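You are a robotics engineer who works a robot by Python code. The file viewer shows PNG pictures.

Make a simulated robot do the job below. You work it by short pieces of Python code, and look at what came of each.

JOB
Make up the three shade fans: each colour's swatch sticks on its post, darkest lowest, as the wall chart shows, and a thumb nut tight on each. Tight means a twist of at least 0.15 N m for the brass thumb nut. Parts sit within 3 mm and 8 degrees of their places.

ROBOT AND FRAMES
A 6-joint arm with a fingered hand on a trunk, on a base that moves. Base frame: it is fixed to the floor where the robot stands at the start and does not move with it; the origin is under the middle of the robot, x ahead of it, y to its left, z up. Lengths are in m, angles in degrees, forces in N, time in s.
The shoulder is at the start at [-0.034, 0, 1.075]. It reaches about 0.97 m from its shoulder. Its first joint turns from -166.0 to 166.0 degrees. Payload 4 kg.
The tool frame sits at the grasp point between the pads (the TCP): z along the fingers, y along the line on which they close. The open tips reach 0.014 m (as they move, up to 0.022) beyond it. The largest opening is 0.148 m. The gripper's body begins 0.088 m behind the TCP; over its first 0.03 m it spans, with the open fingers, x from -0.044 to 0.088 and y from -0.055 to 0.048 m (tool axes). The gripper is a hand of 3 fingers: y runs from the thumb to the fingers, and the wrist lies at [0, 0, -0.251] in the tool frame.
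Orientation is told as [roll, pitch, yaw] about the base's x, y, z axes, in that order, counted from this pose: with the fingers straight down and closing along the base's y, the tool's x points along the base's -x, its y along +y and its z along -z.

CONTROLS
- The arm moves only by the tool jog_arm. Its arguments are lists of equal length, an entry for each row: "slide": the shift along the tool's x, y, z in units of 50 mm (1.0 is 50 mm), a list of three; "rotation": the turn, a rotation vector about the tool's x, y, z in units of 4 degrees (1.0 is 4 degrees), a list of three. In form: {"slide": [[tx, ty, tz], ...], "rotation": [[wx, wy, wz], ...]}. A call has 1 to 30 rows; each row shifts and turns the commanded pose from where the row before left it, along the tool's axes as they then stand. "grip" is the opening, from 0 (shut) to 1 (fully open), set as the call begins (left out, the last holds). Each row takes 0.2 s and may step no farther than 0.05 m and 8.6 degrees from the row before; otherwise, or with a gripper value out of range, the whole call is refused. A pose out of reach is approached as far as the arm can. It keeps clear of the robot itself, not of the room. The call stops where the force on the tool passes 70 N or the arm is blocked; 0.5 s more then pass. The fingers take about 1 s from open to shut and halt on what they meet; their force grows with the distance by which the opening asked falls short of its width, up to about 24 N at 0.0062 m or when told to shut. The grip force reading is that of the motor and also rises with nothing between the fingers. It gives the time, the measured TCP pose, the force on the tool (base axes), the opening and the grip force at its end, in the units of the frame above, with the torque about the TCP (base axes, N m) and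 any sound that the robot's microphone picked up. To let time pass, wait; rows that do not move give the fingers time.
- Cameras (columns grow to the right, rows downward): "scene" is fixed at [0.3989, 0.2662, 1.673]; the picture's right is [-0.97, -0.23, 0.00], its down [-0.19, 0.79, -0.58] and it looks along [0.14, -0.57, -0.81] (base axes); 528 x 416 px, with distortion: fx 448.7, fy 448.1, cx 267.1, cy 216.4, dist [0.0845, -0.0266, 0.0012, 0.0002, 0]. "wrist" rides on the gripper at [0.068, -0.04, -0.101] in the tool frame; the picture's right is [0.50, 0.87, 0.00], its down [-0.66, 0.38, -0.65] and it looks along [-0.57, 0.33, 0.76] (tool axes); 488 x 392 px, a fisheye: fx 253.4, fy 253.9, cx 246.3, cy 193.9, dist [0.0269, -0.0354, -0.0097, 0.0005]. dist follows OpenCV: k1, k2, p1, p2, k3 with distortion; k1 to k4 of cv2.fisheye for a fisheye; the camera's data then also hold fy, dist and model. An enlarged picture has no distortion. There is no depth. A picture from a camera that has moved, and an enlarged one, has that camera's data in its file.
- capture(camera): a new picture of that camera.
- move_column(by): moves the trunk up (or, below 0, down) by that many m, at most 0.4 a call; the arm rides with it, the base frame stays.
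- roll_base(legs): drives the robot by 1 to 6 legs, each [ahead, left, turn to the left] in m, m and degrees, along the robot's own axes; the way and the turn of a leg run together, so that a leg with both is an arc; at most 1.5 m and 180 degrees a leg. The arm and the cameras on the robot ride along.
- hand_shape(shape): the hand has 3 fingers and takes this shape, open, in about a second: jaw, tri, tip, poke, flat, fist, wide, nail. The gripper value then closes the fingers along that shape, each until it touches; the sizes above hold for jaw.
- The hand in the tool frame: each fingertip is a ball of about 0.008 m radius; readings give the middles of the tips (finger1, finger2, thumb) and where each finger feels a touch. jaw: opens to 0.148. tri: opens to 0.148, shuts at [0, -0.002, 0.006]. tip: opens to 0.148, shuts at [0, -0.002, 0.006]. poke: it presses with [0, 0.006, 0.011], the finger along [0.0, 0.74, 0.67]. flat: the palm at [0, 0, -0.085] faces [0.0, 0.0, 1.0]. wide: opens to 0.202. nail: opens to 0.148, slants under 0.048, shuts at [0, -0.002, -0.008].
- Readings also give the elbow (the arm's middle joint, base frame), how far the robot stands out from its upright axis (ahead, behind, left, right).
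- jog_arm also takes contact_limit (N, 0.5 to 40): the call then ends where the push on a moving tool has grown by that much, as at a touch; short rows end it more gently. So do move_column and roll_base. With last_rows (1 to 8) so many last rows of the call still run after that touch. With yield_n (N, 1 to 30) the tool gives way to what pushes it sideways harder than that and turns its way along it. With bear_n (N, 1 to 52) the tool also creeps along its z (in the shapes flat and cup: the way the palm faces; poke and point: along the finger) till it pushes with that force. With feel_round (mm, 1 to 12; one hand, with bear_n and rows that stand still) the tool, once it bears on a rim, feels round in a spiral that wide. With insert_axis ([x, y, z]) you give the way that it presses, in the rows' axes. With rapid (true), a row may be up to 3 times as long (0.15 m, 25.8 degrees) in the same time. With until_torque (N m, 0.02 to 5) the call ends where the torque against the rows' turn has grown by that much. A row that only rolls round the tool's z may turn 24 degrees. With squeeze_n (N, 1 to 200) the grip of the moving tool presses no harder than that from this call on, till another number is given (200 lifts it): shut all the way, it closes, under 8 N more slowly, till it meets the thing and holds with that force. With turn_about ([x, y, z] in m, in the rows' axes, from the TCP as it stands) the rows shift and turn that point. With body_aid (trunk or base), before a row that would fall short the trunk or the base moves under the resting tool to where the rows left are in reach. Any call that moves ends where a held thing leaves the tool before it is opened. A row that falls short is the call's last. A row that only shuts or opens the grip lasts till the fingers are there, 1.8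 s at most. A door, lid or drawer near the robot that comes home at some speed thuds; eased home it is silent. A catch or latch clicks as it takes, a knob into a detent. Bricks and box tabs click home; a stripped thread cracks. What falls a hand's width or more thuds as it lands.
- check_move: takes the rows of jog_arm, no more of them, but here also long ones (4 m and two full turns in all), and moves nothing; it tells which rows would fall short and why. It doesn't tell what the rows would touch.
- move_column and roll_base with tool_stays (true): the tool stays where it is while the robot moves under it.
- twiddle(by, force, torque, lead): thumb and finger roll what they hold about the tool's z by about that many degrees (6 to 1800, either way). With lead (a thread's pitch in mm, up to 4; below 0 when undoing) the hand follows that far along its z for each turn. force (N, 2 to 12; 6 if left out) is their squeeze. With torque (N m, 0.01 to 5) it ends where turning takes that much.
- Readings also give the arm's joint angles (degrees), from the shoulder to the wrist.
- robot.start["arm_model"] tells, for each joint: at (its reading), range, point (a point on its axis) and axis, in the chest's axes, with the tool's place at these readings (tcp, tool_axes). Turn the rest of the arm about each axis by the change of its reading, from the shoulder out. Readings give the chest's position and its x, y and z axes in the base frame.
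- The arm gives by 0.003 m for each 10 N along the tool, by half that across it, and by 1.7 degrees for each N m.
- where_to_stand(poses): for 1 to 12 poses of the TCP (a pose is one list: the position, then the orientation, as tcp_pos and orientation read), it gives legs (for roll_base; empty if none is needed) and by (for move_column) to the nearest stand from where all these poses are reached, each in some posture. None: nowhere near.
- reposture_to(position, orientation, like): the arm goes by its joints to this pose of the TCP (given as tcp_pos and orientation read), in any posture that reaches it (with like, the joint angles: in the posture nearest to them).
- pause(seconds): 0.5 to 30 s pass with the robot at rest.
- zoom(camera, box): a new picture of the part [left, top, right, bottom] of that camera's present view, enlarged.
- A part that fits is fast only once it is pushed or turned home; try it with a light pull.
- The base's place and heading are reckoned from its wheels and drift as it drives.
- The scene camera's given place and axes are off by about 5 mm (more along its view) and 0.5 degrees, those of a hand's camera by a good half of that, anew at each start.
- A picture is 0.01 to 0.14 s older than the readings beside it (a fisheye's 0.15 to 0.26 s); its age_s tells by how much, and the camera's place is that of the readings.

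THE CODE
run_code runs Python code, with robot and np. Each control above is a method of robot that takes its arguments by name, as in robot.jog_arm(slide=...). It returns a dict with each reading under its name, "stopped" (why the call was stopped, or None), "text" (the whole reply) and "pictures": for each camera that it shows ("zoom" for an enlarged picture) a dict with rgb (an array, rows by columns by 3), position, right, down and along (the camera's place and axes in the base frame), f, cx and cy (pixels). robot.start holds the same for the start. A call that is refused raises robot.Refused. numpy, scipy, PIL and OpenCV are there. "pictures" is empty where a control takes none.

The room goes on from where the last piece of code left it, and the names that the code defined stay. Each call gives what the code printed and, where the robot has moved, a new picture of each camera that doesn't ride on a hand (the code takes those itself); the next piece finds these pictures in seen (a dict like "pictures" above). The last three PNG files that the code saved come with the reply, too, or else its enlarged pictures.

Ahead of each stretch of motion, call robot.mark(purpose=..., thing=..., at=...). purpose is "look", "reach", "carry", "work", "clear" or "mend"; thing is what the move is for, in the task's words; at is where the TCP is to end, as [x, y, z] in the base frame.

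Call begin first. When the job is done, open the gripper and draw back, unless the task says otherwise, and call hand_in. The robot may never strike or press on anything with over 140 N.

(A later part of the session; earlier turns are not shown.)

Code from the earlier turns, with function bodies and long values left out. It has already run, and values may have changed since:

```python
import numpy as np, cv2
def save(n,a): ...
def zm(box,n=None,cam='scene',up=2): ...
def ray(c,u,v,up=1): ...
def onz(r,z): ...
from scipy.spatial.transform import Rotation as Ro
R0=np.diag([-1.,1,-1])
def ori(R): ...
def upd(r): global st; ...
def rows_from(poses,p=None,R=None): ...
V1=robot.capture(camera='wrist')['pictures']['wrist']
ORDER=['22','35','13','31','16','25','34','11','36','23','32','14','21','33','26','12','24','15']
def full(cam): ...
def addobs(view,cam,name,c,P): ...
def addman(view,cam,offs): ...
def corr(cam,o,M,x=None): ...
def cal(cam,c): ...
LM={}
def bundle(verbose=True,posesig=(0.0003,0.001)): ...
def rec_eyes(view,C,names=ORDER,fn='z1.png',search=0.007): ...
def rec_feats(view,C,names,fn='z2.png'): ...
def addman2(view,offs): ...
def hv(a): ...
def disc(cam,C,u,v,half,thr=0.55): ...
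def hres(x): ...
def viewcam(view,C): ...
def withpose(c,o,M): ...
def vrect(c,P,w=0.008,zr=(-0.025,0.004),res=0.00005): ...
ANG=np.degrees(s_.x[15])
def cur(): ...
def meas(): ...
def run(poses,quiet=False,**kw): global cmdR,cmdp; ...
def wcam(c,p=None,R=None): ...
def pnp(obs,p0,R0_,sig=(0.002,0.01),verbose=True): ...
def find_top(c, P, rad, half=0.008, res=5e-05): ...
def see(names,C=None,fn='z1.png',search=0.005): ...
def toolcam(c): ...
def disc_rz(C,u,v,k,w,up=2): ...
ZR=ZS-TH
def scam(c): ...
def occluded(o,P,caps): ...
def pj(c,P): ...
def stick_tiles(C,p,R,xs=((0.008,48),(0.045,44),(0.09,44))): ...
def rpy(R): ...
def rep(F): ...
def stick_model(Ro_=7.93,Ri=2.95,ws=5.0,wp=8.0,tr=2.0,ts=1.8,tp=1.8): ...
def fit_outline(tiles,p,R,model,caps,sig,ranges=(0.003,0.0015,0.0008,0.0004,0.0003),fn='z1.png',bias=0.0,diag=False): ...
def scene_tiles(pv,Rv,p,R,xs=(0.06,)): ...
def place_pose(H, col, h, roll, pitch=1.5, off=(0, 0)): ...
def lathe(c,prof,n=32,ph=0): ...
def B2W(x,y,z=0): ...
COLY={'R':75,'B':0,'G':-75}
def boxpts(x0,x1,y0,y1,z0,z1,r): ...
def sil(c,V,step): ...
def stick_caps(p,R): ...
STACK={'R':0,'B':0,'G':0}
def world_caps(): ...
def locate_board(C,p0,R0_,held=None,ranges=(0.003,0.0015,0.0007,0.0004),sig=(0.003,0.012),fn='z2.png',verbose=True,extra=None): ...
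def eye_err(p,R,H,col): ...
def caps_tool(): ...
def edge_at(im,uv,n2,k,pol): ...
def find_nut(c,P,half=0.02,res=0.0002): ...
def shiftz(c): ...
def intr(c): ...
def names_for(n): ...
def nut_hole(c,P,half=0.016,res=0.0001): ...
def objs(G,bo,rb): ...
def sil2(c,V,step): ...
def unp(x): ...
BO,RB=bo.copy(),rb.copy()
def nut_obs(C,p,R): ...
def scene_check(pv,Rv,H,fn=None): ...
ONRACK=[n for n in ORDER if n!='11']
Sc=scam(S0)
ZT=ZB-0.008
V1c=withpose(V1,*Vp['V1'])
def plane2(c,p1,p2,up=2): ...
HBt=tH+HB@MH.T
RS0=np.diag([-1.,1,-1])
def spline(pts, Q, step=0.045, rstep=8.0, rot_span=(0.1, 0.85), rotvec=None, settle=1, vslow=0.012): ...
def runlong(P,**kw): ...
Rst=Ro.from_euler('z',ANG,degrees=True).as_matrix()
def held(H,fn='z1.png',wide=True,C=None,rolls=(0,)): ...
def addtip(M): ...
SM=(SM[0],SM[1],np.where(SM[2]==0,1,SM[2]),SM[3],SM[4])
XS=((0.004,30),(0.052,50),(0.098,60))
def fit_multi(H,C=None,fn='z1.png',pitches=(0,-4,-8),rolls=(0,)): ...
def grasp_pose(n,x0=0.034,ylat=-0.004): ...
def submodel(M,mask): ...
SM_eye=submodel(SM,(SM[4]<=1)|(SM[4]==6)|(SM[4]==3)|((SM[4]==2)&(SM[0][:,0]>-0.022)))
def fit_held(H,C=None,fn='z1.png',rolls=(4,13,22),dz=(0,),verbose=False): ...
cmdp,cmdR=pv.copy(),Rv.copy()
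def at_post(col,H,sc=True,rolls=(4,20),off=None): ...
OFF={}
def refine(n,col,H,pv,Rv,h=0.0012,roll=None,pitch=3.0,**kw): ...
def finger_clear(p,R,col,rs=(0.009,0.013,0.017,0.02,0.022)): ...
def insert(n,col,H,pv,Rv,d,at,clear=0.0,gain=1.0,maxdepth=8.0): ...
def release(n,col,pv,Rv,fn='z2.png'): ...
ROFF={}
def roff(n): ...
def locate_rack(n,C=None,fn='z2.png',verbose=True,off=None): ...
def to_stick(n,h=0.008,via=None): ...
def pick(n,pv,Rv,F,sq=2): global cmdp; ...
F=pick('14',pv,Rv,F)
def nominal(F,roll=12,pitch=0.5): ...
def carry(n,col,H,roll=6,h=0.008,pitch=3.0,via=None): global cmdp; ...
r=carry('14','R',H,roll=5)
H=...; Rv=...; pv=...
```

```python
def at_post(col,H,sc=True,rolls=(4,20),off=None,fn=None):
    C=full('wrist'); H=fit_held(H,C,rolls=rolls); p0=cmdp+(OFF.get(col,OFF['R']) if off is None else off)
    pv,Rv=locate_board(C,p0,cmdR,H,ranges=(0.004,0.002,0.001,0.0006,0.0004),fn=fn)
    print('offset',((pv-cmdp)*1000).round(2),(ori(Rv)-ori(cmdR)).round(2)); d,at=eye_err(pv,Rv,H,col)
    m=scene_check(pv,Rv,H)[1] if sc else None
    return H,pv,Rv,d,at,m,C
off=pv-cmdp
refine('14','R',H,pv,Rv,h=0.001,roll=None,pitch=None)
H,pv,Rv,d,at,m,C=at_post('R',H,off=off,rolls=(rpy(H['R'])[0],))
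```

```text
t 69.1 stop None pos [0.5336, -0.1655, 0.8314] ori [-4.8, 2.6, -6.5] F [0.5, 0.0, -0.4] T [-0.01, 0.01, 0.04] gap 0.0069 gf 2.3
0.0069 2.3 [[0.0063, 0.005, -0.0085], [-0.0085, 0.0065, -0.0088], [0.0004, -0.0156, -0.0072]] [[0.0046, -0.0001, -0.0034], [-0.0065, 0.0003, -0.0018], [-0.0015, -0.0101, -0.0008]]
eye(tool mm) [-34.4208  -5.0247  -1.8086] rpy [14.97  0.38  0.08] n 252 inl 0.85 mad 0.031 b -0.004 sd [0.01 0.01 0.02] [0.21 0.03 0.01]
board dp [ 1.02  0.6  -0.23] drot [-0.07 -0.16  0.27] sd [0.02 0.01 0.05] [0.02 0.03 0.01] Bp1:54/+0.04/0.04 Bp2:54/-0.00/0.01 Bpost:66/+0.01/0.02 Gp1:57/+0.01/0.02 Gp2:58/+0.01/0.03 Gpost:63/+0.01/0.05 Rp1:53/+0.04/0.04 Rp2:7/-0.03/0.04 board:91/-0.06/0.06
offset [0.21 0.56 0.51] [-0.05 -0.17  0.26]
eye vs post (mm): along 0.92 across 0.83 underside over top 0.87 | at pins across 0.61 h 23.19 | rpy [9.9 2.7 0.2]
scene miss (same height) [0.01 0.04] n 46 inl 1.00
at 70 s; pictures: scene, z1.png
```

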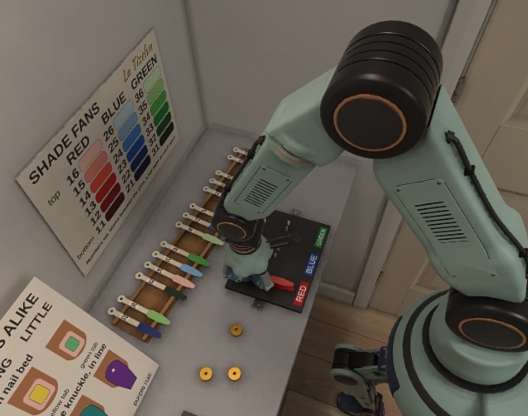

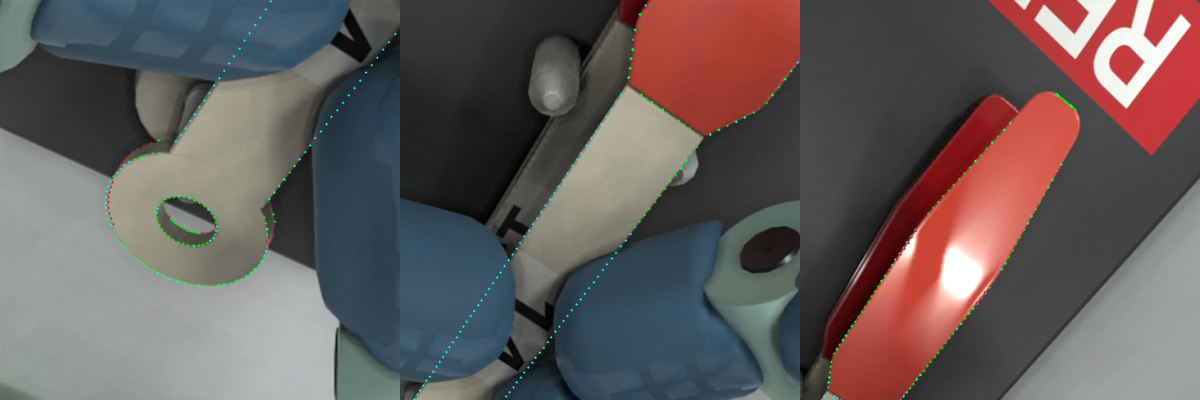

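```python
INS=[]
def insert(n,col,H,pv,Rv,d,at,clear=0.0005,corr=None,maxdepth=7.6):
    h0=d[2]-1; hend=-4.0; cen=-RB@np.array([d[0],d[1],0])/1000
    dl=cen if corr is None else RB@np.array([corr[0],corr[1],0])/1000
    while hend>-maxdepth and 19.5+hend>2*STACK[col]+1.8 and finger_clear(pv+cen+[0,0,(hend-0.2-h0)/1000],Rv,col)>clear: hend-=0.2
    n_=max(4,int(np.ceil((h0-hend)/1.7)))
    hs=[(h0-0.5,1)]+[(h,1) for h in np.linspace(h0-0.5,hend,n_+1)[1:]] if h0<2 else [((h0+1)/2,0.7),(0.8,1)]+[(h,1) for h in np.linspace(0.8,hend,5)[1:]]
    c0=cmdp.copy(); P=[(c0+dl*w+[0,0,(h-h0)/1000],cmdR.copy()) for h,w in hs]
    robot.mark(purpose='carry',thing='swatch stick '+n,at=(P[-1][0]+pv-c0).tolist())
    r=run(P,contact_limit=2.0,quiet=True); print('hend %.1f'%hend,r['stopped'],r['force']); r=upd(robot.pause(seconds=0.5)); print(r.get('touch'))
    out=at_post(col,H,off=pv-c0,sc=False,rolls=(rpy(H['R'])[0],)) 
    INS.append((n,(RB.T@(pv-c0)*1000).round(2),(RB.T@dl*1000).round(2),(RB.T@(out[1]-cmdp)*1000).round(2))); print(INS[-1],'clear %.2f'%(finger_clear(out[1],out[2],col)*1000)); return out
H2,pv,Rv,d,at,m,C=insert('14','R',H,pv,Rv,d,at,corr=(-0.5,-0.35))
```

```text
hend -7.6 None [-0.3, 0.5, 0.4]
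[[0.0049, -0.0005, -0.0028], [-0.006, -0.001, -0.0012], [-0.0003, -0.0105, 0.0001]]
eye(tool mm) [-34.4071  -5.0163  -1.872 ] rpy [15.31  0.29  0.13] n 241 inl 0.81 mad 0.034 b -0.002 sd [0.01 0.01 0.02] [0.18 0.03 0.01]
board dp [-0.3  -0.9  -0.67] drot [-0.08 -0.14  0.26] sd [0.02 0.01 0.05] [0.02 0.03 0.01] Bp1:61/+0.04/0.04 Bp2:54/-0.01/0.01 Bpost:48/+0.00/0.01 Gp1:57/+0.01/0.02 Gp2:58/+0.02/0.03 Gpost:63/+0.01/0.02 Rp1:48/+0.04/0.05 Rp2:23/-0.01/0.02 board:47/-0.03/0.05
offset [-0.09 -0.34 -0.16] [-0.06 -0.15  0.26]
eye vs post (mm): along 0.23 across -0.43 underside over top -8.22 | at pins across -0.70 h 14.04 | rpy [10.2  2.6  0.3]
('14', array([0.14, 0.58, 0.51]), array([-0.5 , -0.35,  0.  ]), array([-0.05, -0.35, -0.16])) clear 0.01
at 72 s; pictures: scene, z1.png
```

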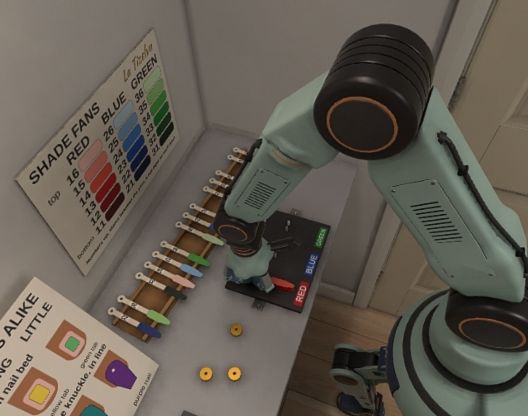

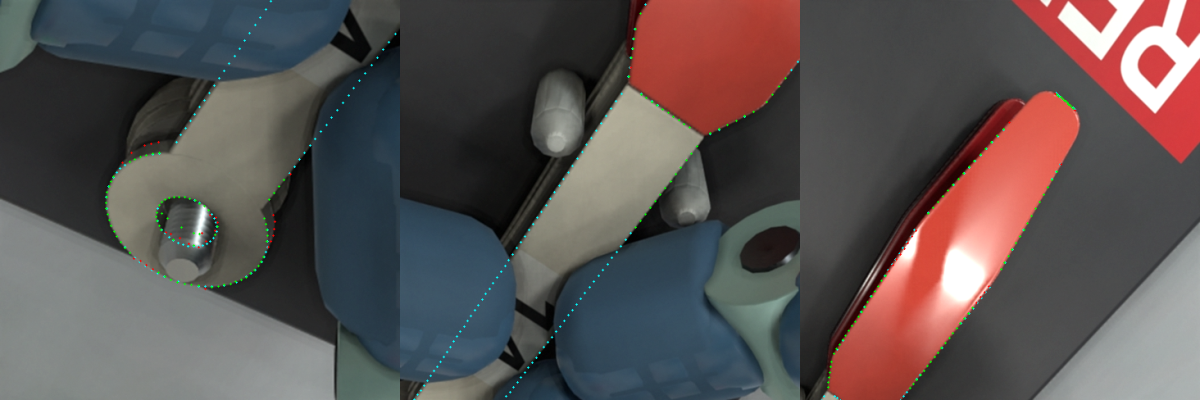

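```python
e=release('14','R',pv,Rv,fn='z3.png')
OFF['R']=RB@np.array([-0.25,-0.2,-0.17])/1000
def grasp_pose(n,x0=0.034,ylat=-0.0034):
    R=Ro.from_euler('xyz',[-0.2,-0.7,ANG],degrees=True).as_matrix()@R0; q=LM[n]-R@np.array([-x0,ylat,0]); q[2]=ZR; return q,R
g,Rg=grasp_pose('15')
wn=hv(-6.9+90); w0=np.array([0.5656,-0.5783,0])   # the table's side edge; the wall is some 20 mm beyond it
pts=np.vstack([g+Rg@np.array([0,-0.071,-0.043]),g+HBt@Rg.T]); print('to side edge (mm)',((pts-w0)@wn*1000).round(0))
sl,ro=rows_from([(g+[0,0,0.03],Rg),(g,Rg)]); print(robot.check_move(slide=sl,rotation=ro)['text'])
```

```text
gap 0.0275 [-0.4, -0.2, 0.9] None []
placed: eye top [ 0.12 -0.29  7.84] want 8 rpy [ 0.  -0.1  0.1] n 256 inl 0.86
to side edge (mm) [-3. 17. 23. 23. 29. 36. 42. 42. 48.]
every row is in reach
fingertips at the last pose, as now bent (base frame): [[0.629, -0.501, 0.822], [0.666, -0.509, 0.822], [0.64, -0.537, 0.822]]
at 73 s; pictures: scene, z3.png
```

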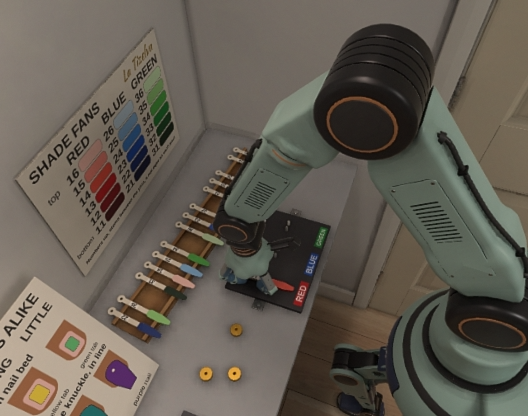

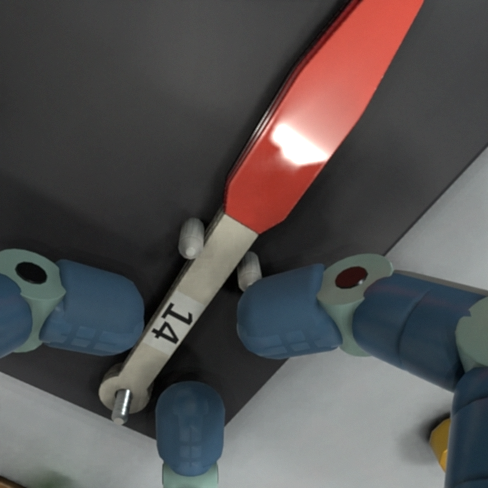

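```python
c=scam(zm([170,60,250,150],'z1.png'))
im=V1['rgb'][255:365,140:230]; save('z2.png',cv2.resize(np.clip(im*1.3,0,255).astype(np.uint8),None,fx=8,fy=8,interpolation=cv2.INTER_CUBIC))
def az_line(c,pts,up):
    R_=[ray(c,u,v,up) for u,v in pts]; o=R_[0][0]; a=[np.degrees(np.arctan2(d[1],d[0])) for _,d in R_]; return o[:2],a
print(az_line(Sc,[(370,0),(385,110),(400,220)],2),az_line(V1c,[(359,560),(347,630),(336,700)],2))
```

```text
(array([0.4027, 0.2681]), [np.float64(-66.56280353920404), np.float64(-66.34234472253594), np.float64(-66.07659668754494)]) (array([ 0.3895, -0.1973]), [np.float64(-47.22337753738268), np.float64(-47.258845452155334), np.float64(-47.35335471486574)])
at 73 s; pictures: z1.png, z2.png
```

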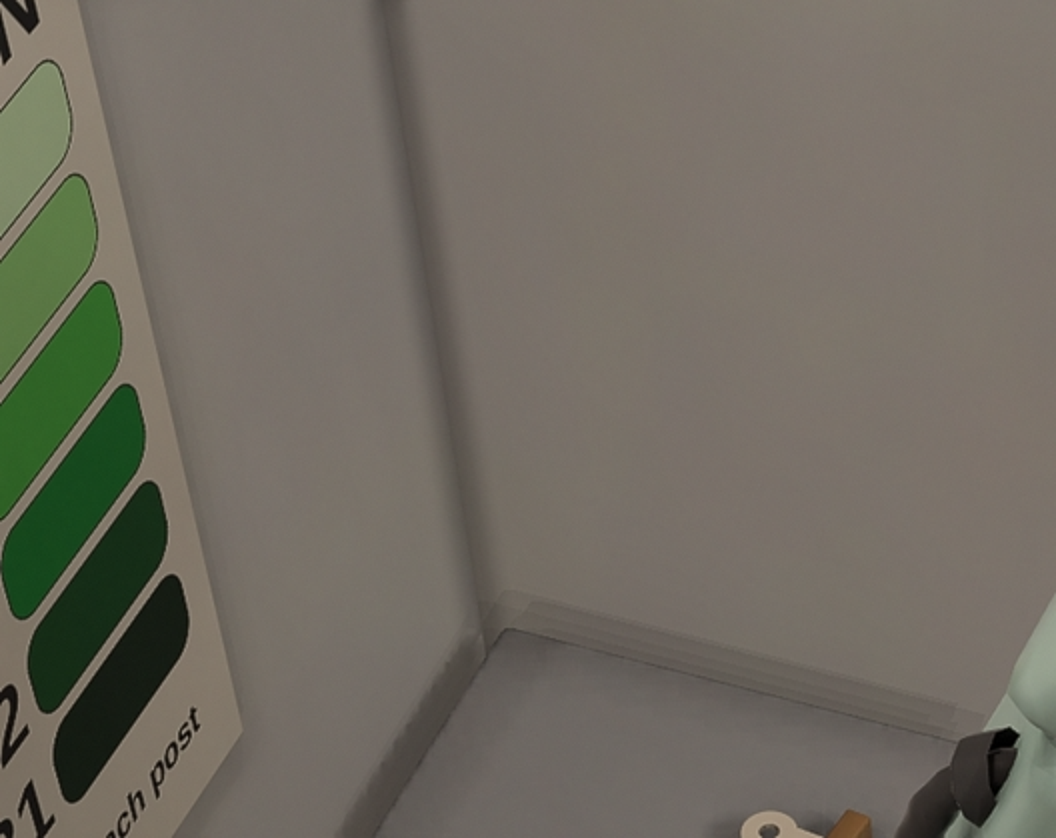

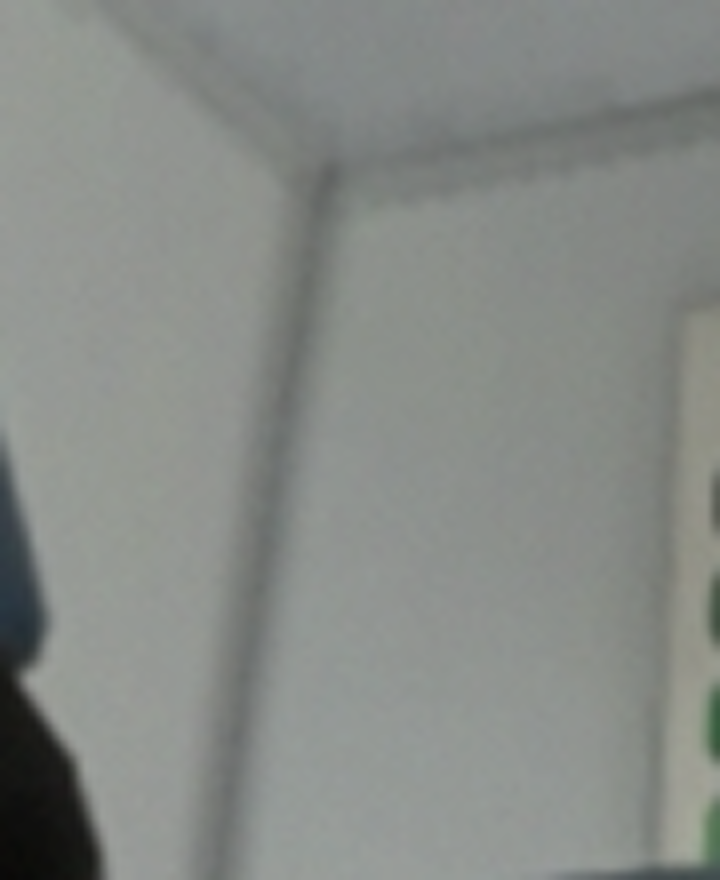

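```python
o1,a1_=az_line(c,[(389,20),(433,300),(476,570)],2); o2,a2_=az_line(V1c,[((x+0.5)/8-0.5+140,(y+0.5)/8-0.5+255) for x,y in ((318,220),(268,520),(220,850))],1); print(a1_,a2_)
d1=hv(np.mean(a1_))[:2]; d2=hv(np.mean(a2_))[:2]; t=np.linalg.solve(np.c_[d1,-d2],o2-o1); corner=np.r_[o1+t[0]*d1,0]; print('room corner',corner,'table corner',onz(ray(c,505,629,2),ZT),onz(ray(c,950,740,2),ZT))
print('to wall (mm)',((pts-corner)@wn*1000).round(0))
```

```text
[np.float64(-66.52789334344962), np.float64(-66.51831710110017), np.float64(-66.51767910525825)] [np.float64(-47.10848027984858), np.float64(-47.133510614872726), np.float64(-47.20115269596721)]
room corner [ 0.7943 -0.6336  0.    ] table corner [ 0.7775 -0.6091  0.8009] [ 0.6369 -0.5917  0.8009]
to wall (mm) [24. 44. 50. 50. 56. 64. 69. 70. 76.]
at 73 s; pictures: none, as the robot has not moved
```

```python
def pick(n,pv,Rv,F,sq=2):
    global cmdp
    if F['inl']<0.7 or F['n']<200: print('BAD FIT'); return None
    off=pv-cmdp; g,_=grasp_pose(n); h0=(pv[2]-ZR)*1000; P=[]; dl=g-pv; dl[2]=0; c0=cmdp.copy()
    for h,w in (((h0+2.2)/2,0.6),(2.2,1),(0.9,1),(0.2,1),(-0.3,1),(-0.8,1),(-1.3,1),(-1.7,1)): P.append((c0+dl*w+[0,0,(h-h0)/1000],cmdR.copy()))
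    robot.mark(purpose='reach',thing='swatch stick '+n,at=g.tolist())
    r=run(P,contact_limit=1.0,quiet=True); print('touch:',r['stopped'] and r['stopped'][:20],r['force'])
    if r['stopped']: cmdp[2]=ZR-0.0004-off[2]
    pv,Rv,F=locate_rack(n,fn=None,off=off); print('above rail %.2f'%((pv[2]-ZR)*1000),'offset',((pv-cmdp)*1000).round(2))
    if r['stopped']: cmdp[2]=pv[2]-off[2]
    ROFF[n]=pv-cmdp
    ok=abs(F['p'][0]+0.034)<0.0018 and abs(F['p'][1]+0.0036)<0.0013 and -0.0031<F['p'][2]<-0.0017
    if not ok: print('NOT CLOSING'); return None
    r=run([(cmdp.copy(),cmdR.copy())],grip=0,squeeze_n=sq,quiet=True); print('gap',r['finger_gap'],r['gripper_force'],r['fingertips'],r.get('touch'))
    F=held(F,wide=False); F['touch']=sum(t is not None for t in (r.get('touch') or [])); return F
pv,Rv,F=to_stick('15'); F=pick('15',pv,Rv,F)
```

```text
eye(tool mm) [-32.7425  -2.5742   6.3753] rpy [ 0.11  0.59 -0.05] n 358 inl 0.89 mad 0.021 b -0.002 sd [0.01 0.01 0.02] [0.12 0.02 0.01]
offset [ 1.8   0.71 -0.8 ] [0.09 0.11 0.05]
touch: None [0.0, -0.7, 0.9]
eye(tool mm) [-33.3528  -4.646   -1.9777] rpy [-0.03  0.67 -0.03] n 379 inl 0.91 mad 0.021 b -0.007 sd [0.01 0.01 0.02] [0.11 0.02 0.01]
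above rail -0.56 offset [2.75 1.74 0.34]
gap 0.0107 2.5 [[0.011, 0.007, -0.0081], [-0.0096, 0.0075, -0.0082], [-0.0003, -0.0145, -0.0075]] [[0.0089, -0.0008, -0.0008], [-0.0066, -0.0006, -0.0015], [-0.0028, -0.0099, -0.0017]]
eye(tool mm) [-33.2252  -5.0883  -1.8995] rpy [ 0.06  0.61 -0.82] n 270 inl 0.91 mad 0.024 b -0.003 sd [0.01 0.01 0.02] [0.13 0.03 0.01]
at 79 s; pictures: scene, z2.png, z1.png
```

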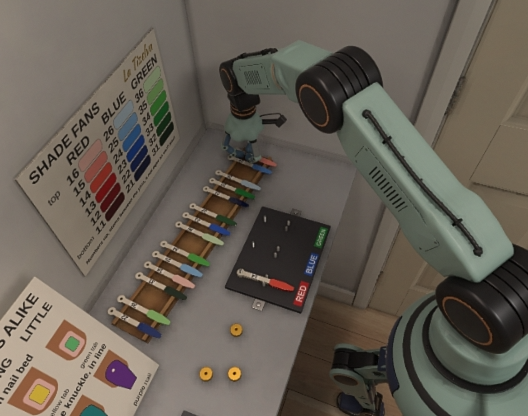

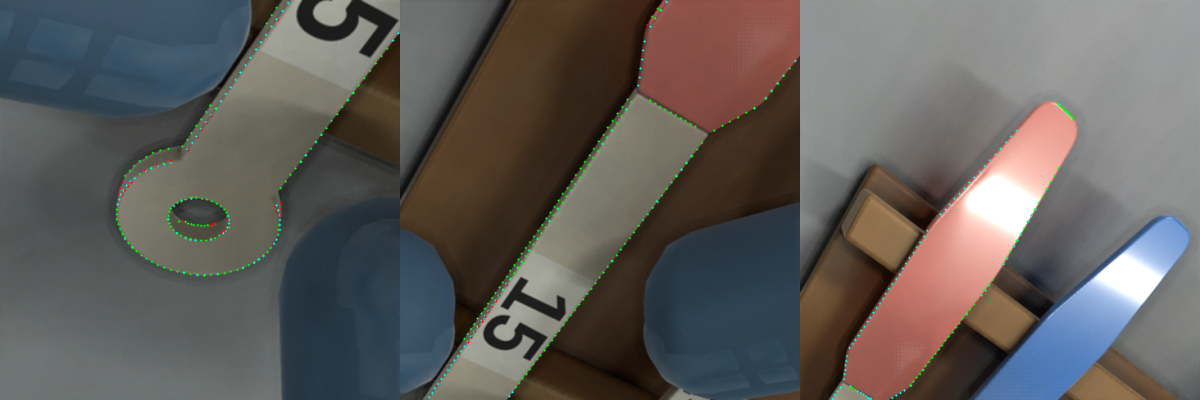

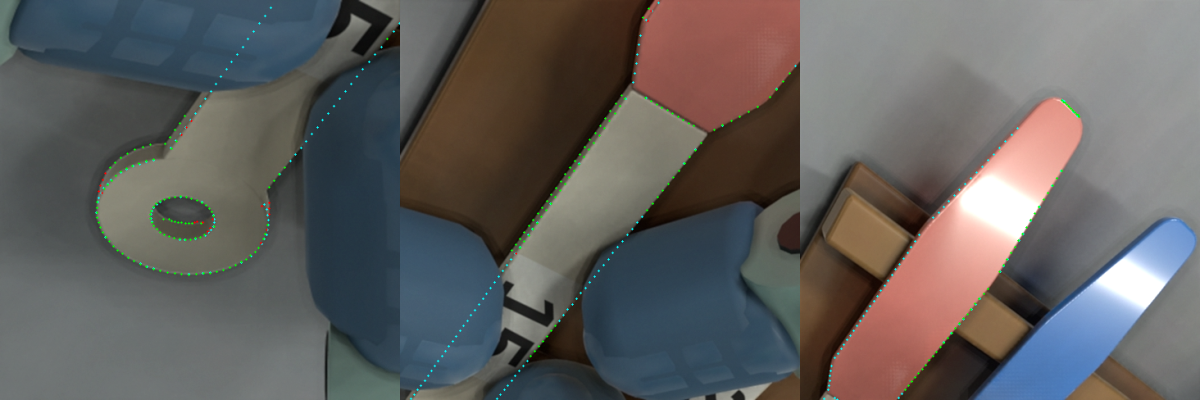

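```python
def lift(n,F,h=0.012):
    c0=cmdp.copy(); robot.mark(purpose='carry',thing='swatch stick '+n,at=(c0+[0,0,h]).tolist())
    r=run([(c0+[0,0,z],cmdR.copy()) for z in (0.0015,0.005,h*0.75,h)],quiet=True); print(r['stopped'],r['finger_gap'],r['fingertips'],r.get('touch'))
    return fit_held(F,rolls=(0,15))
H=lift('15',F)
```

```text
None 0.0097 [[0.0094, 0.0064, -0.0085], [-0.0094, 0.0061, -0.0075], [0.0006, -0.0146, -0.007]] [[0.0072, 0.0002, -0.001], [-0.0066, 0.0003, -0.0012], [0.0, -0.0095, -0.0001]]
eye(tool mm) [-33.4212  -4.1292  -1.5069] rpy [7.27 0.59 1.12] n 212 inl 0.83 mad 0.033 b -0.001 sd [0.01 0.01 0.02] [0.28 0.03 0.01]
at 81 s; pictures: scene, z1.png
```

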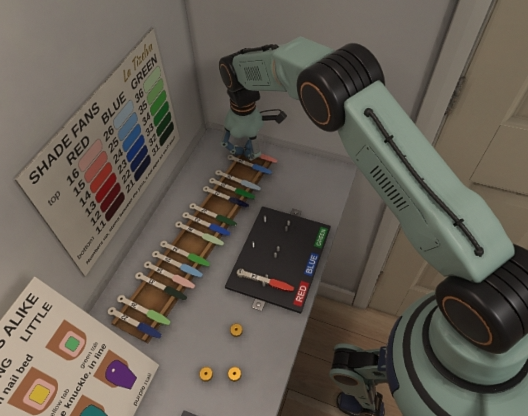

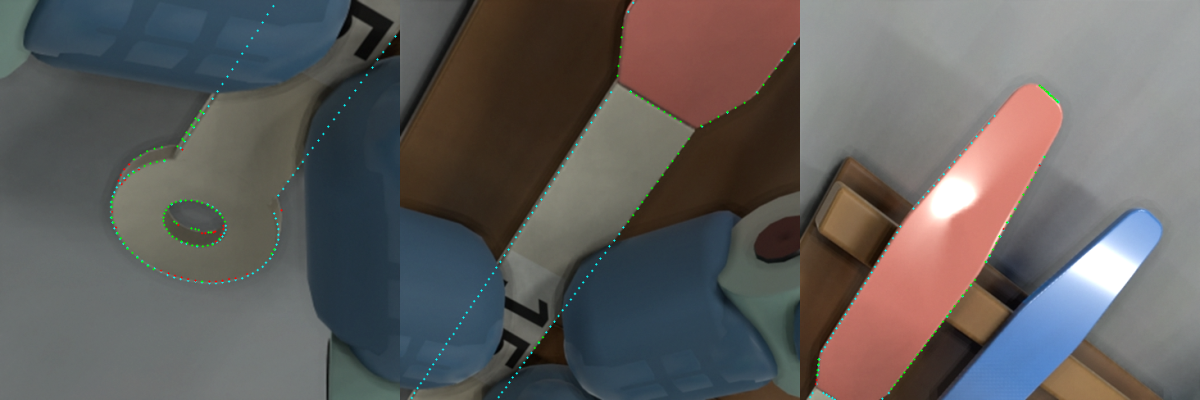

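```python
def carry(n,col,H,roll=6,h=0.006,pitch=3.0,via=None,lifted=False):
    global cmdp
    qv,Q=place_pose(H,col,h,roll,pitch); q=qv-OFF.get(col,OFF['R']); p0,R0_=cur(); D=q-p0
    pre=[] if lifted else [(p0+[0,0,z],R0_) for z in (0.0015,0.005)]
    if pre: cmdp=pre[-1][0]
    m1=p0+D*(0.06 if lifted else 0.025); m1[2]=0.839 if lifted else 0.834; m2=p0+D*0.5; m2[2]=0.854; m3=p0+D*0.95; m3[2]=q[2]+0.011
    P=pre+spline([m1,m2,m3,q] if via is None else [m1]+via+[m3,q],Q,step=0.04,vslow=0.009,settle=0,rot_span=(0.15,0.85)); cmdp=p0
    robot.mark(purpose='carry',thing='swatch stick '+n,at=qv.tolist())
    r=run(P,quiet=True)
    if r['stopped']: print('STOPPED',r['text']); return None
    r=upd(robot.pause(seconds=0.5)); print(r['finger_gap'],r['gripper_force'],r['fingertips'],r.get('touch')); return r
r=carry('15','R',H,roll=5,lifted=True)
if r: H,pv,Rv,d,at,m,C=at_post('R',H)
def plan_corr(col,pv,d,w=0.7):
    drift=w*(RB.T@(OFF.get(col,OFF['R'])-(pv-cmdp)))[:2]*1000; c=-(d[:2]+drift); print('correction',c.round(2)); return c
c=plan_corr('R',pv,d)
```

```text
0.0096 1.9 [[0.0094, 0.0064, -0.0085], [-0.0088, 0.0054, -0.0094], [0.0, -0.0141, -0.0077]] [[0.0068, 0.0003, -0.0012], [-0.0056, -0.0001, -0.0004], [0.0006, -0.0109, -0.0001]]
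eye(tool mm) [-33.6063  -3.7581  -1.9588] rpy [ 8.61 -0.18  1.38] n 196 inl 0.86 mad 0.031 b -0.004 sd [0.01 0.01 0.02] [0.23 0.03 0.01]
board dp [-0.12  1.05 -0.24] drot [-0.03 -0.    0.18] sd [0.02 0.01 0.06] [0.02 0.03 0.01] Bp1:54/+0.04/0.04 Bp2:54/+0.00/0.02 Bpost:66/+0.01/0.02 Gp1:58/+0.01/0.02 Gp2:58/+0.02/0.02 Gpost:66/+0.01/0.01 Rp1:54/+0.05/0.05 board:83/-0.07/0.07
offset [-0.39  0.88 -0.41] [-0.03 -0.01  0.18]
eye vs post (mm): along -0.01 across 1.54 underside over top 6.20 | at pins across 1.08 h 28.08 | rpy [6.3 2.2 0.5]
scene miss (same height) [0.1  0.06] n 45 inl 1.00
correction [-0.16 -0.82]
at 84 s; pictures: scene, z1.png
```

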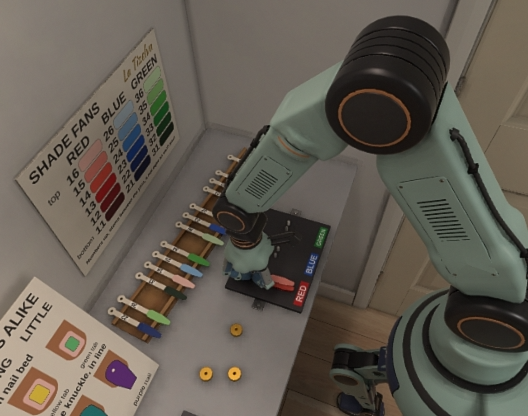

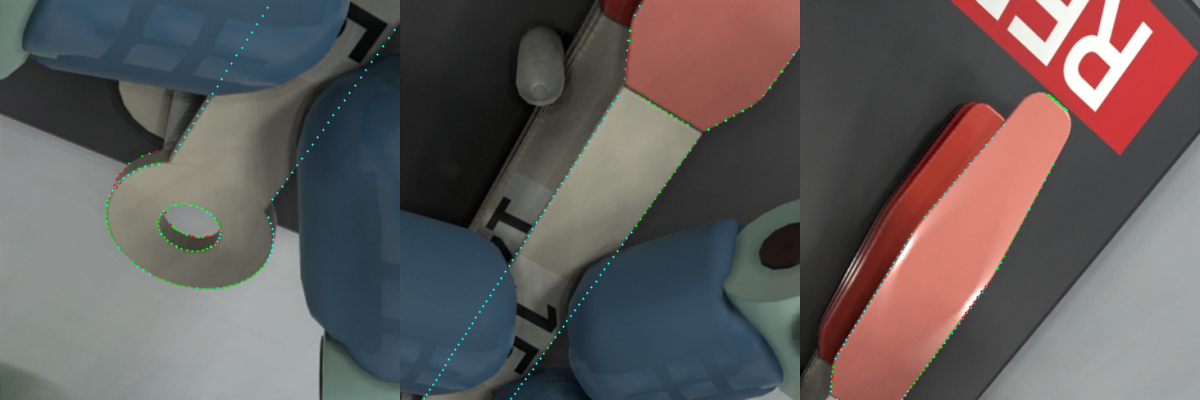

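```python
H2,pv,Rv,d,at,m,C=insert('15','R',H,pv,Rv,d,at,corr=c)
```

```text
hend -7.6 None [1.3, -0.2, 0.3]
[[0.0072, -0.0001, -0.0008], [-0.0054, 0.0, -0.0005], [-0.0008, -0.0096, 0.0006]]
eye(tool mm) [-33.6192  -3.9141  -2.2802] rpy [ 9.29 -0.72  1.1 ] n 185 inl 0.87 mad 0.034 b -0.003 sd [0.01 0.01 0.02] [0.21 0.03 0.01]
board dp [ 0.02 -0.57  0.74] drot [-0.02  0.01  0.16] sd [0.02 0.01 0.05] [0.02 0.03 0.01] Bp1:61/+0.03/0.03 Bp2:54/+0.00/0.02 Bpost:42/-0.01/0.02 Gp1:56/+0.01/0.01 Gp2:58/+0.02/0.03 Gpost:64/+0.01/0.01 Rp1:51/+0.06/0.06 Rp2:22/-0.01/0.01 board:45/-0.03/0.05
offset [-0.37  0.31  0.33] [-0.02  0.01  0.16]
eye vs post (mm): along -0.05 across 0.02 underside over top -6.54 | at pins across -0.17 h 14.82 | rpy [7.  1.7 0.2]
('15', array([-0.5 ,  0.82, -0.41]), array([-0.16, -0.82,  0.  ]), array([-0.4 ,  0.26,  0.33])) clear 1.77
at 86 s; pictures: scene, z1.png
```

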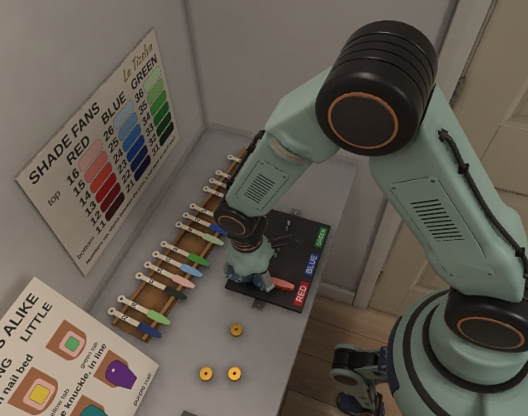

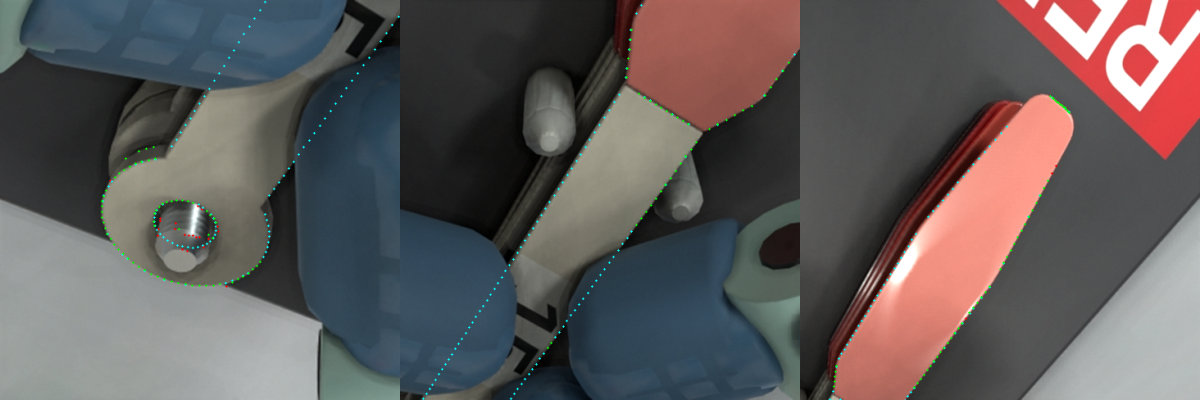

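```python
e=release('15','R',pv,Rv,fn='z3.png')
OFF['R']=RB@np.array([-0.3,-0.05,0.0])/1000
def fetch(n,col,via_in=None,via_out=None):
    pv,Rv,F=to_stick(n,via=via_in); F=pick(n,pv,Rv,F)
    if F is None: return None
    if F['touch']<3: print('only',F['touch'],'touches'); globals()['Fheld']=F; return None
    H=nominal(F,12,0.2); r=carry(n,col,H,roll=6,via=via_out)
    if r is None: globals()['Fheld']=F; return None
    return at_post(col,H)
if abs(e[2]-2*STACK['R'])<0.7:
    out=fetch('16','R')
    if out: H,pv,Rv,d,at,m,C=out; c=plan_corr('R',pv,d)
```

```text
gap 0.0263 [0.0, 0.9, 0.2] None []
placed: eye top [ 0.4  -0.28  9.9 ] want 10 rpy [-0.3 -0.1 -1.1] n 293 inl 0.89
eye(tool mm) [-36.4034  -3.2285   7.5345] rpy [ 0.15  0.66 -0.13] n 349 inl 0.93 mad 0.021 b -0.004 sd [0.01 0.01 0.02] [0.12 0.03 0.01]
offset [-1.18  2.2   0.5 ] [0.05 0.04 0.13]
touch: stopped in row 6: th [-0.1, 0.1, 0.0]
eye(tool mm) [-33.3427  -4.3281  -1.737 ] rpy [ 0.01  0.76 -0.12] n 343 inl 0.94 mad 0.019 b -0.005 sd [0.01 0.01 0.02] [0.11 0.03 0.01]
above rail -0.38 offset [-0.31  2.86  0.52]
gap 0.0088 2.0 [[0.0071, 0.0051, -0.007], [-0.0111, 0.0056, -0.0084], [0.0, -0.0157, -0.0084]] [[0.006, -0.0011, -0.0004], None, [0.003, -0.0108, -0.0017]]
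eye(tool mm) [-33.3733  -4.1927  -1.4889] rpy [0.65 0.74 0.82] n 248 inl 0.92 mad 0.017 b -0.001 sd [0.01 0.01 0.01] [0.13 0.03 0.01]
only 2 touches
at 93 s; pictures: scene, z3.png, z2.png, z1.png
```

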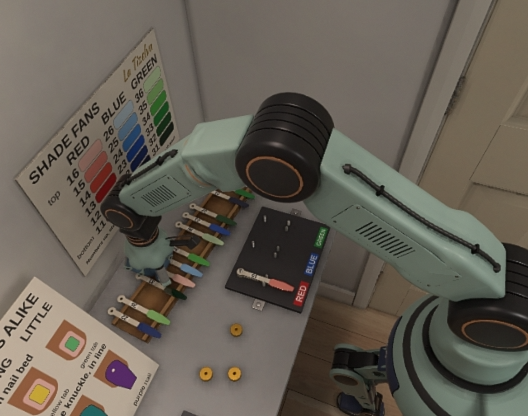

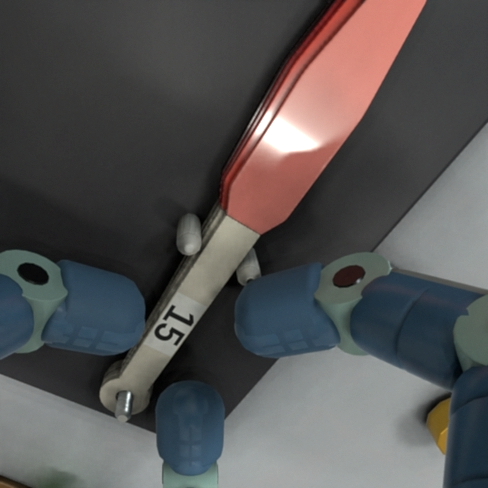

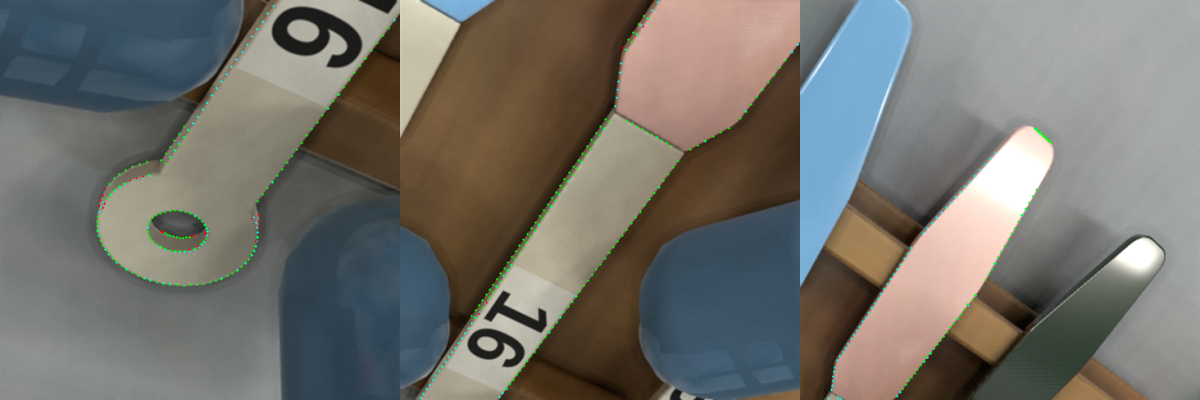

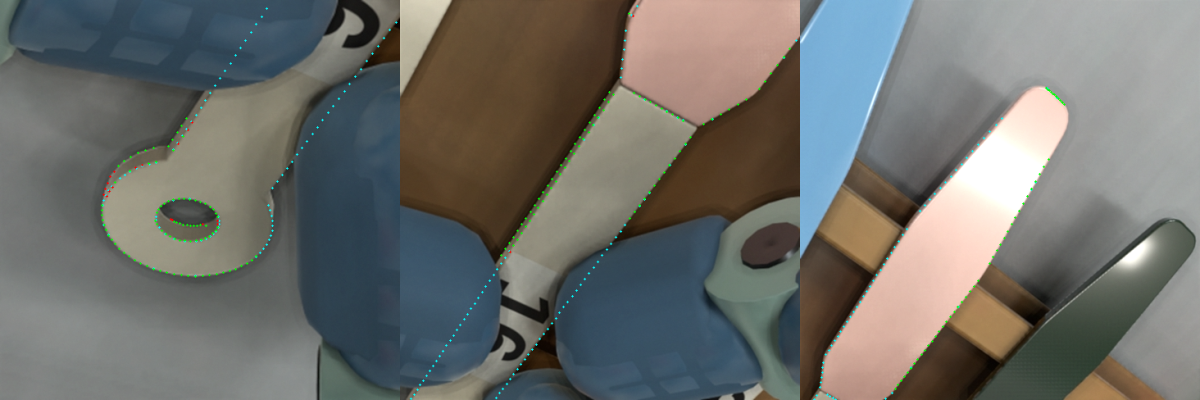

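```python
H=lift('16',Fheld)
```

```text
None 0.008 [[0.007, 0.0041, -0.0092], [-0.0094, 0.0049, -0.0083], [-0.0003, -0.0153, -0.0067]] [[0.0065, -0.0017, -0.0031], [-0.0074, -0.0008, -0.003], [0.0017, -0.01, -0.0001]]
eye(tool mm) [-34.1034  -4.8509  -3.7446] rpy [17.28 -2.06  0.44] n 280 inl 0.90 mad 0.031 b -0.000 sd [0.01 0.01 0.02] [0.28 0.03 0.01]
at 94 s; pictures: scene, z1.png
```

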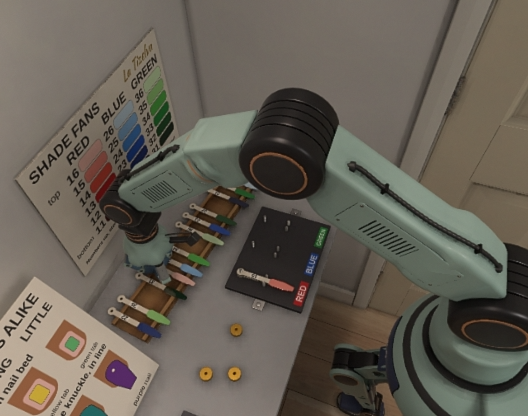

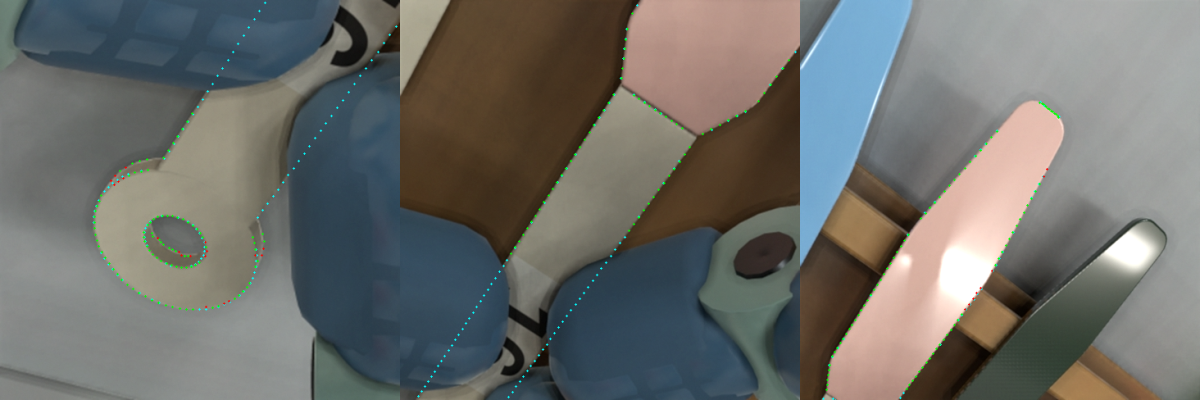

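```python
r=carry('16','R',H,roll=8,pitch=2.5,lifted=True)
if r: H,pv,Rv,d,at,m,C=at_post('R',H); c=plan_corr('R',pv,d)
```

```text
0.008 2.1 [[0.007, 0.0041, -0.0092], [-0.0094, 0.0049, -0.0083], [-0.0003, -0.0153, -0.0067]] [[0.0055, -0.0011, -0.0025], [-0.0082, -0.0013, -0.0041], [0.0021, -0.0105, 0.0003]]
eye(tool mm) [-34.1211  -4.9467  -4.0317] rpy [17.27 -2.52  0.32] n 278 inl 0.75 mad 0.038 b -0.009 sd [0.01 0.01 0.02] [0.23 0.03 0.01]
board dp [0.51 0.27 0.73] drot [ 0.1  -0.01  0.27] sd [0.02 0.01 0.06] [0.02 0.03 0.01] Bp1:54/+0.03/0.04 Bp2:54/+0.03/0.03 Bpost:66/+0.01/0.02 Gp1:57/+0.01/0.01 Gp2:58/+0.01/0.02 Gpost:65/-0.01/0.04 Rp1:53/+0.00/0.02 Rp2:8/+0.01/0.04 board:106/-0.06/0.10
offset [0.2  0.26 0.73] [0.11 0.   0.28]
eye vs post (mm): along 0.54 across 0.45 underside over top 7.01 | at pins across 0.22 h 28.70 | rpy [8.1 2.  0.2]
scene miss (same height) [0.27 0.02] n 72 inl 0.96
correction [-0.21 -0.21]
at 97 s; pictures: scene, z1.png
```

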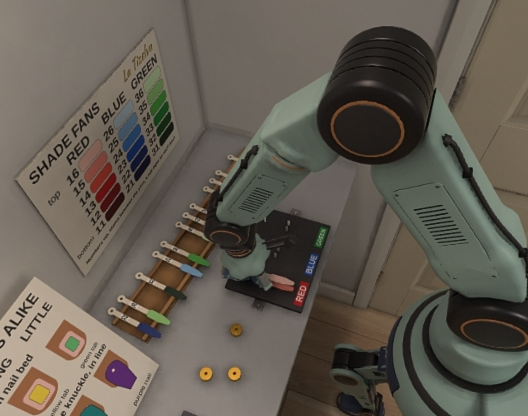

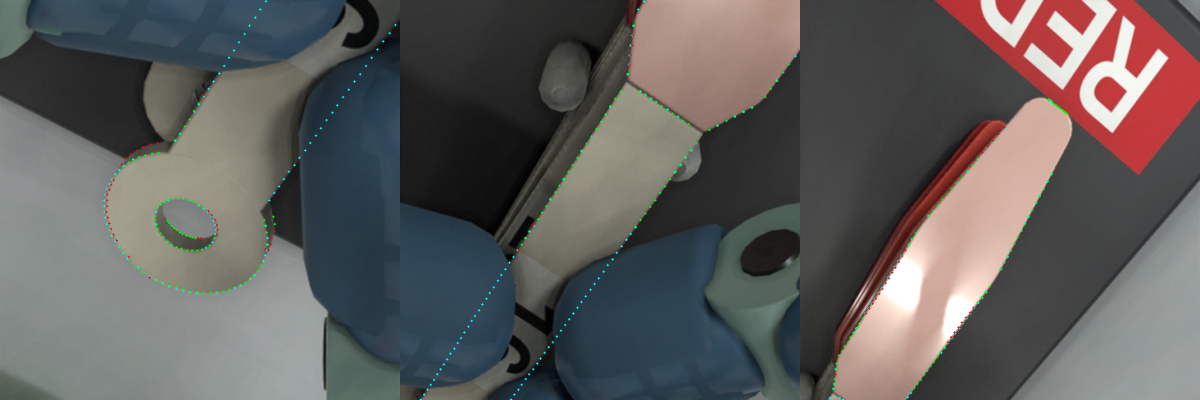

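```python
def put(n,col,H,pv,Rv,d,at,c):
    H2,pv,Rv,d,at,m,C=insert(n,col,H,pv,Rv,d,at,corr=c); globals().update(H=H2,pv=pv,Rv=Rv,d=d,at=at)
    if not(H2['inl']>0.65 and d[2]-1<-5.3 and np.hypot(d[0],d[1])<0.95 and abs(at[1])<1.5): print('NOT RELEASED'); return False
    e=release(n,col,pv,Rv,fn='z3.png'); return abs(e[2]-2*STACK[col])<0.7
ok=put('16','R',H,pv,Rv,d,at,c); print(ok)
```

```text
hend -7.4 None [0.8, 0.4, 0.1]
[[0.0048, -0.0011, -0.003], [-0.0081, -0.0008, -0.0041], [0.002, -0.0097, 0.0003]]
eye(tool mm) [-34.0947  -5.0211  -4.1474] rpy [17.5  -2.68  0.23] n 264 inl 0.86 mad 0.030 b -0.005 sd [0.02 0.01 0.02] [0.19 0.04 0.01]
board dp [-0.57  0.28  1.05] drot [-0.43 -0.11  0.24] sd [0.02 0.01 0.05] [0.02 0.03 0.01] Bp1:60/+0.03/0.03 Bp2:54/+0.03/0.03 Bpost:54/+0.01/0.02 Gp1:56/+0.01/0.03 Gp2:58/+0.01/0.02 Gpost:60/-0.00/0.06 Rp1:53/+0.01/0.02 Rp2:22/+0.01/0.02 board:113/-0.04/0.05
offset [-0.37  0.54  1.78] [-0.42 -0.17  0.21]
eye vs post (mm): along -0.29 across 0.38 underside over top -6.08 | at pins across 0.26 h 15.28 | rpy [7.8 1.7 0.1]
('16', array([0.17, 0.29, 0.73]), array([-0.21, -0.21,  0.  ]), array([-0.43,  0.49,  1.78])) clear 1.26
gap 0.0269 [1.0, -0.5, 0.1] None []
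placed: eye top [-0.38  0.25 11.46] want 12 rpy [ 0.1 -0.  -0.4] n 189 inl 0.56
True
at 100 s; pictures: scene, z1.png, z3.png
```

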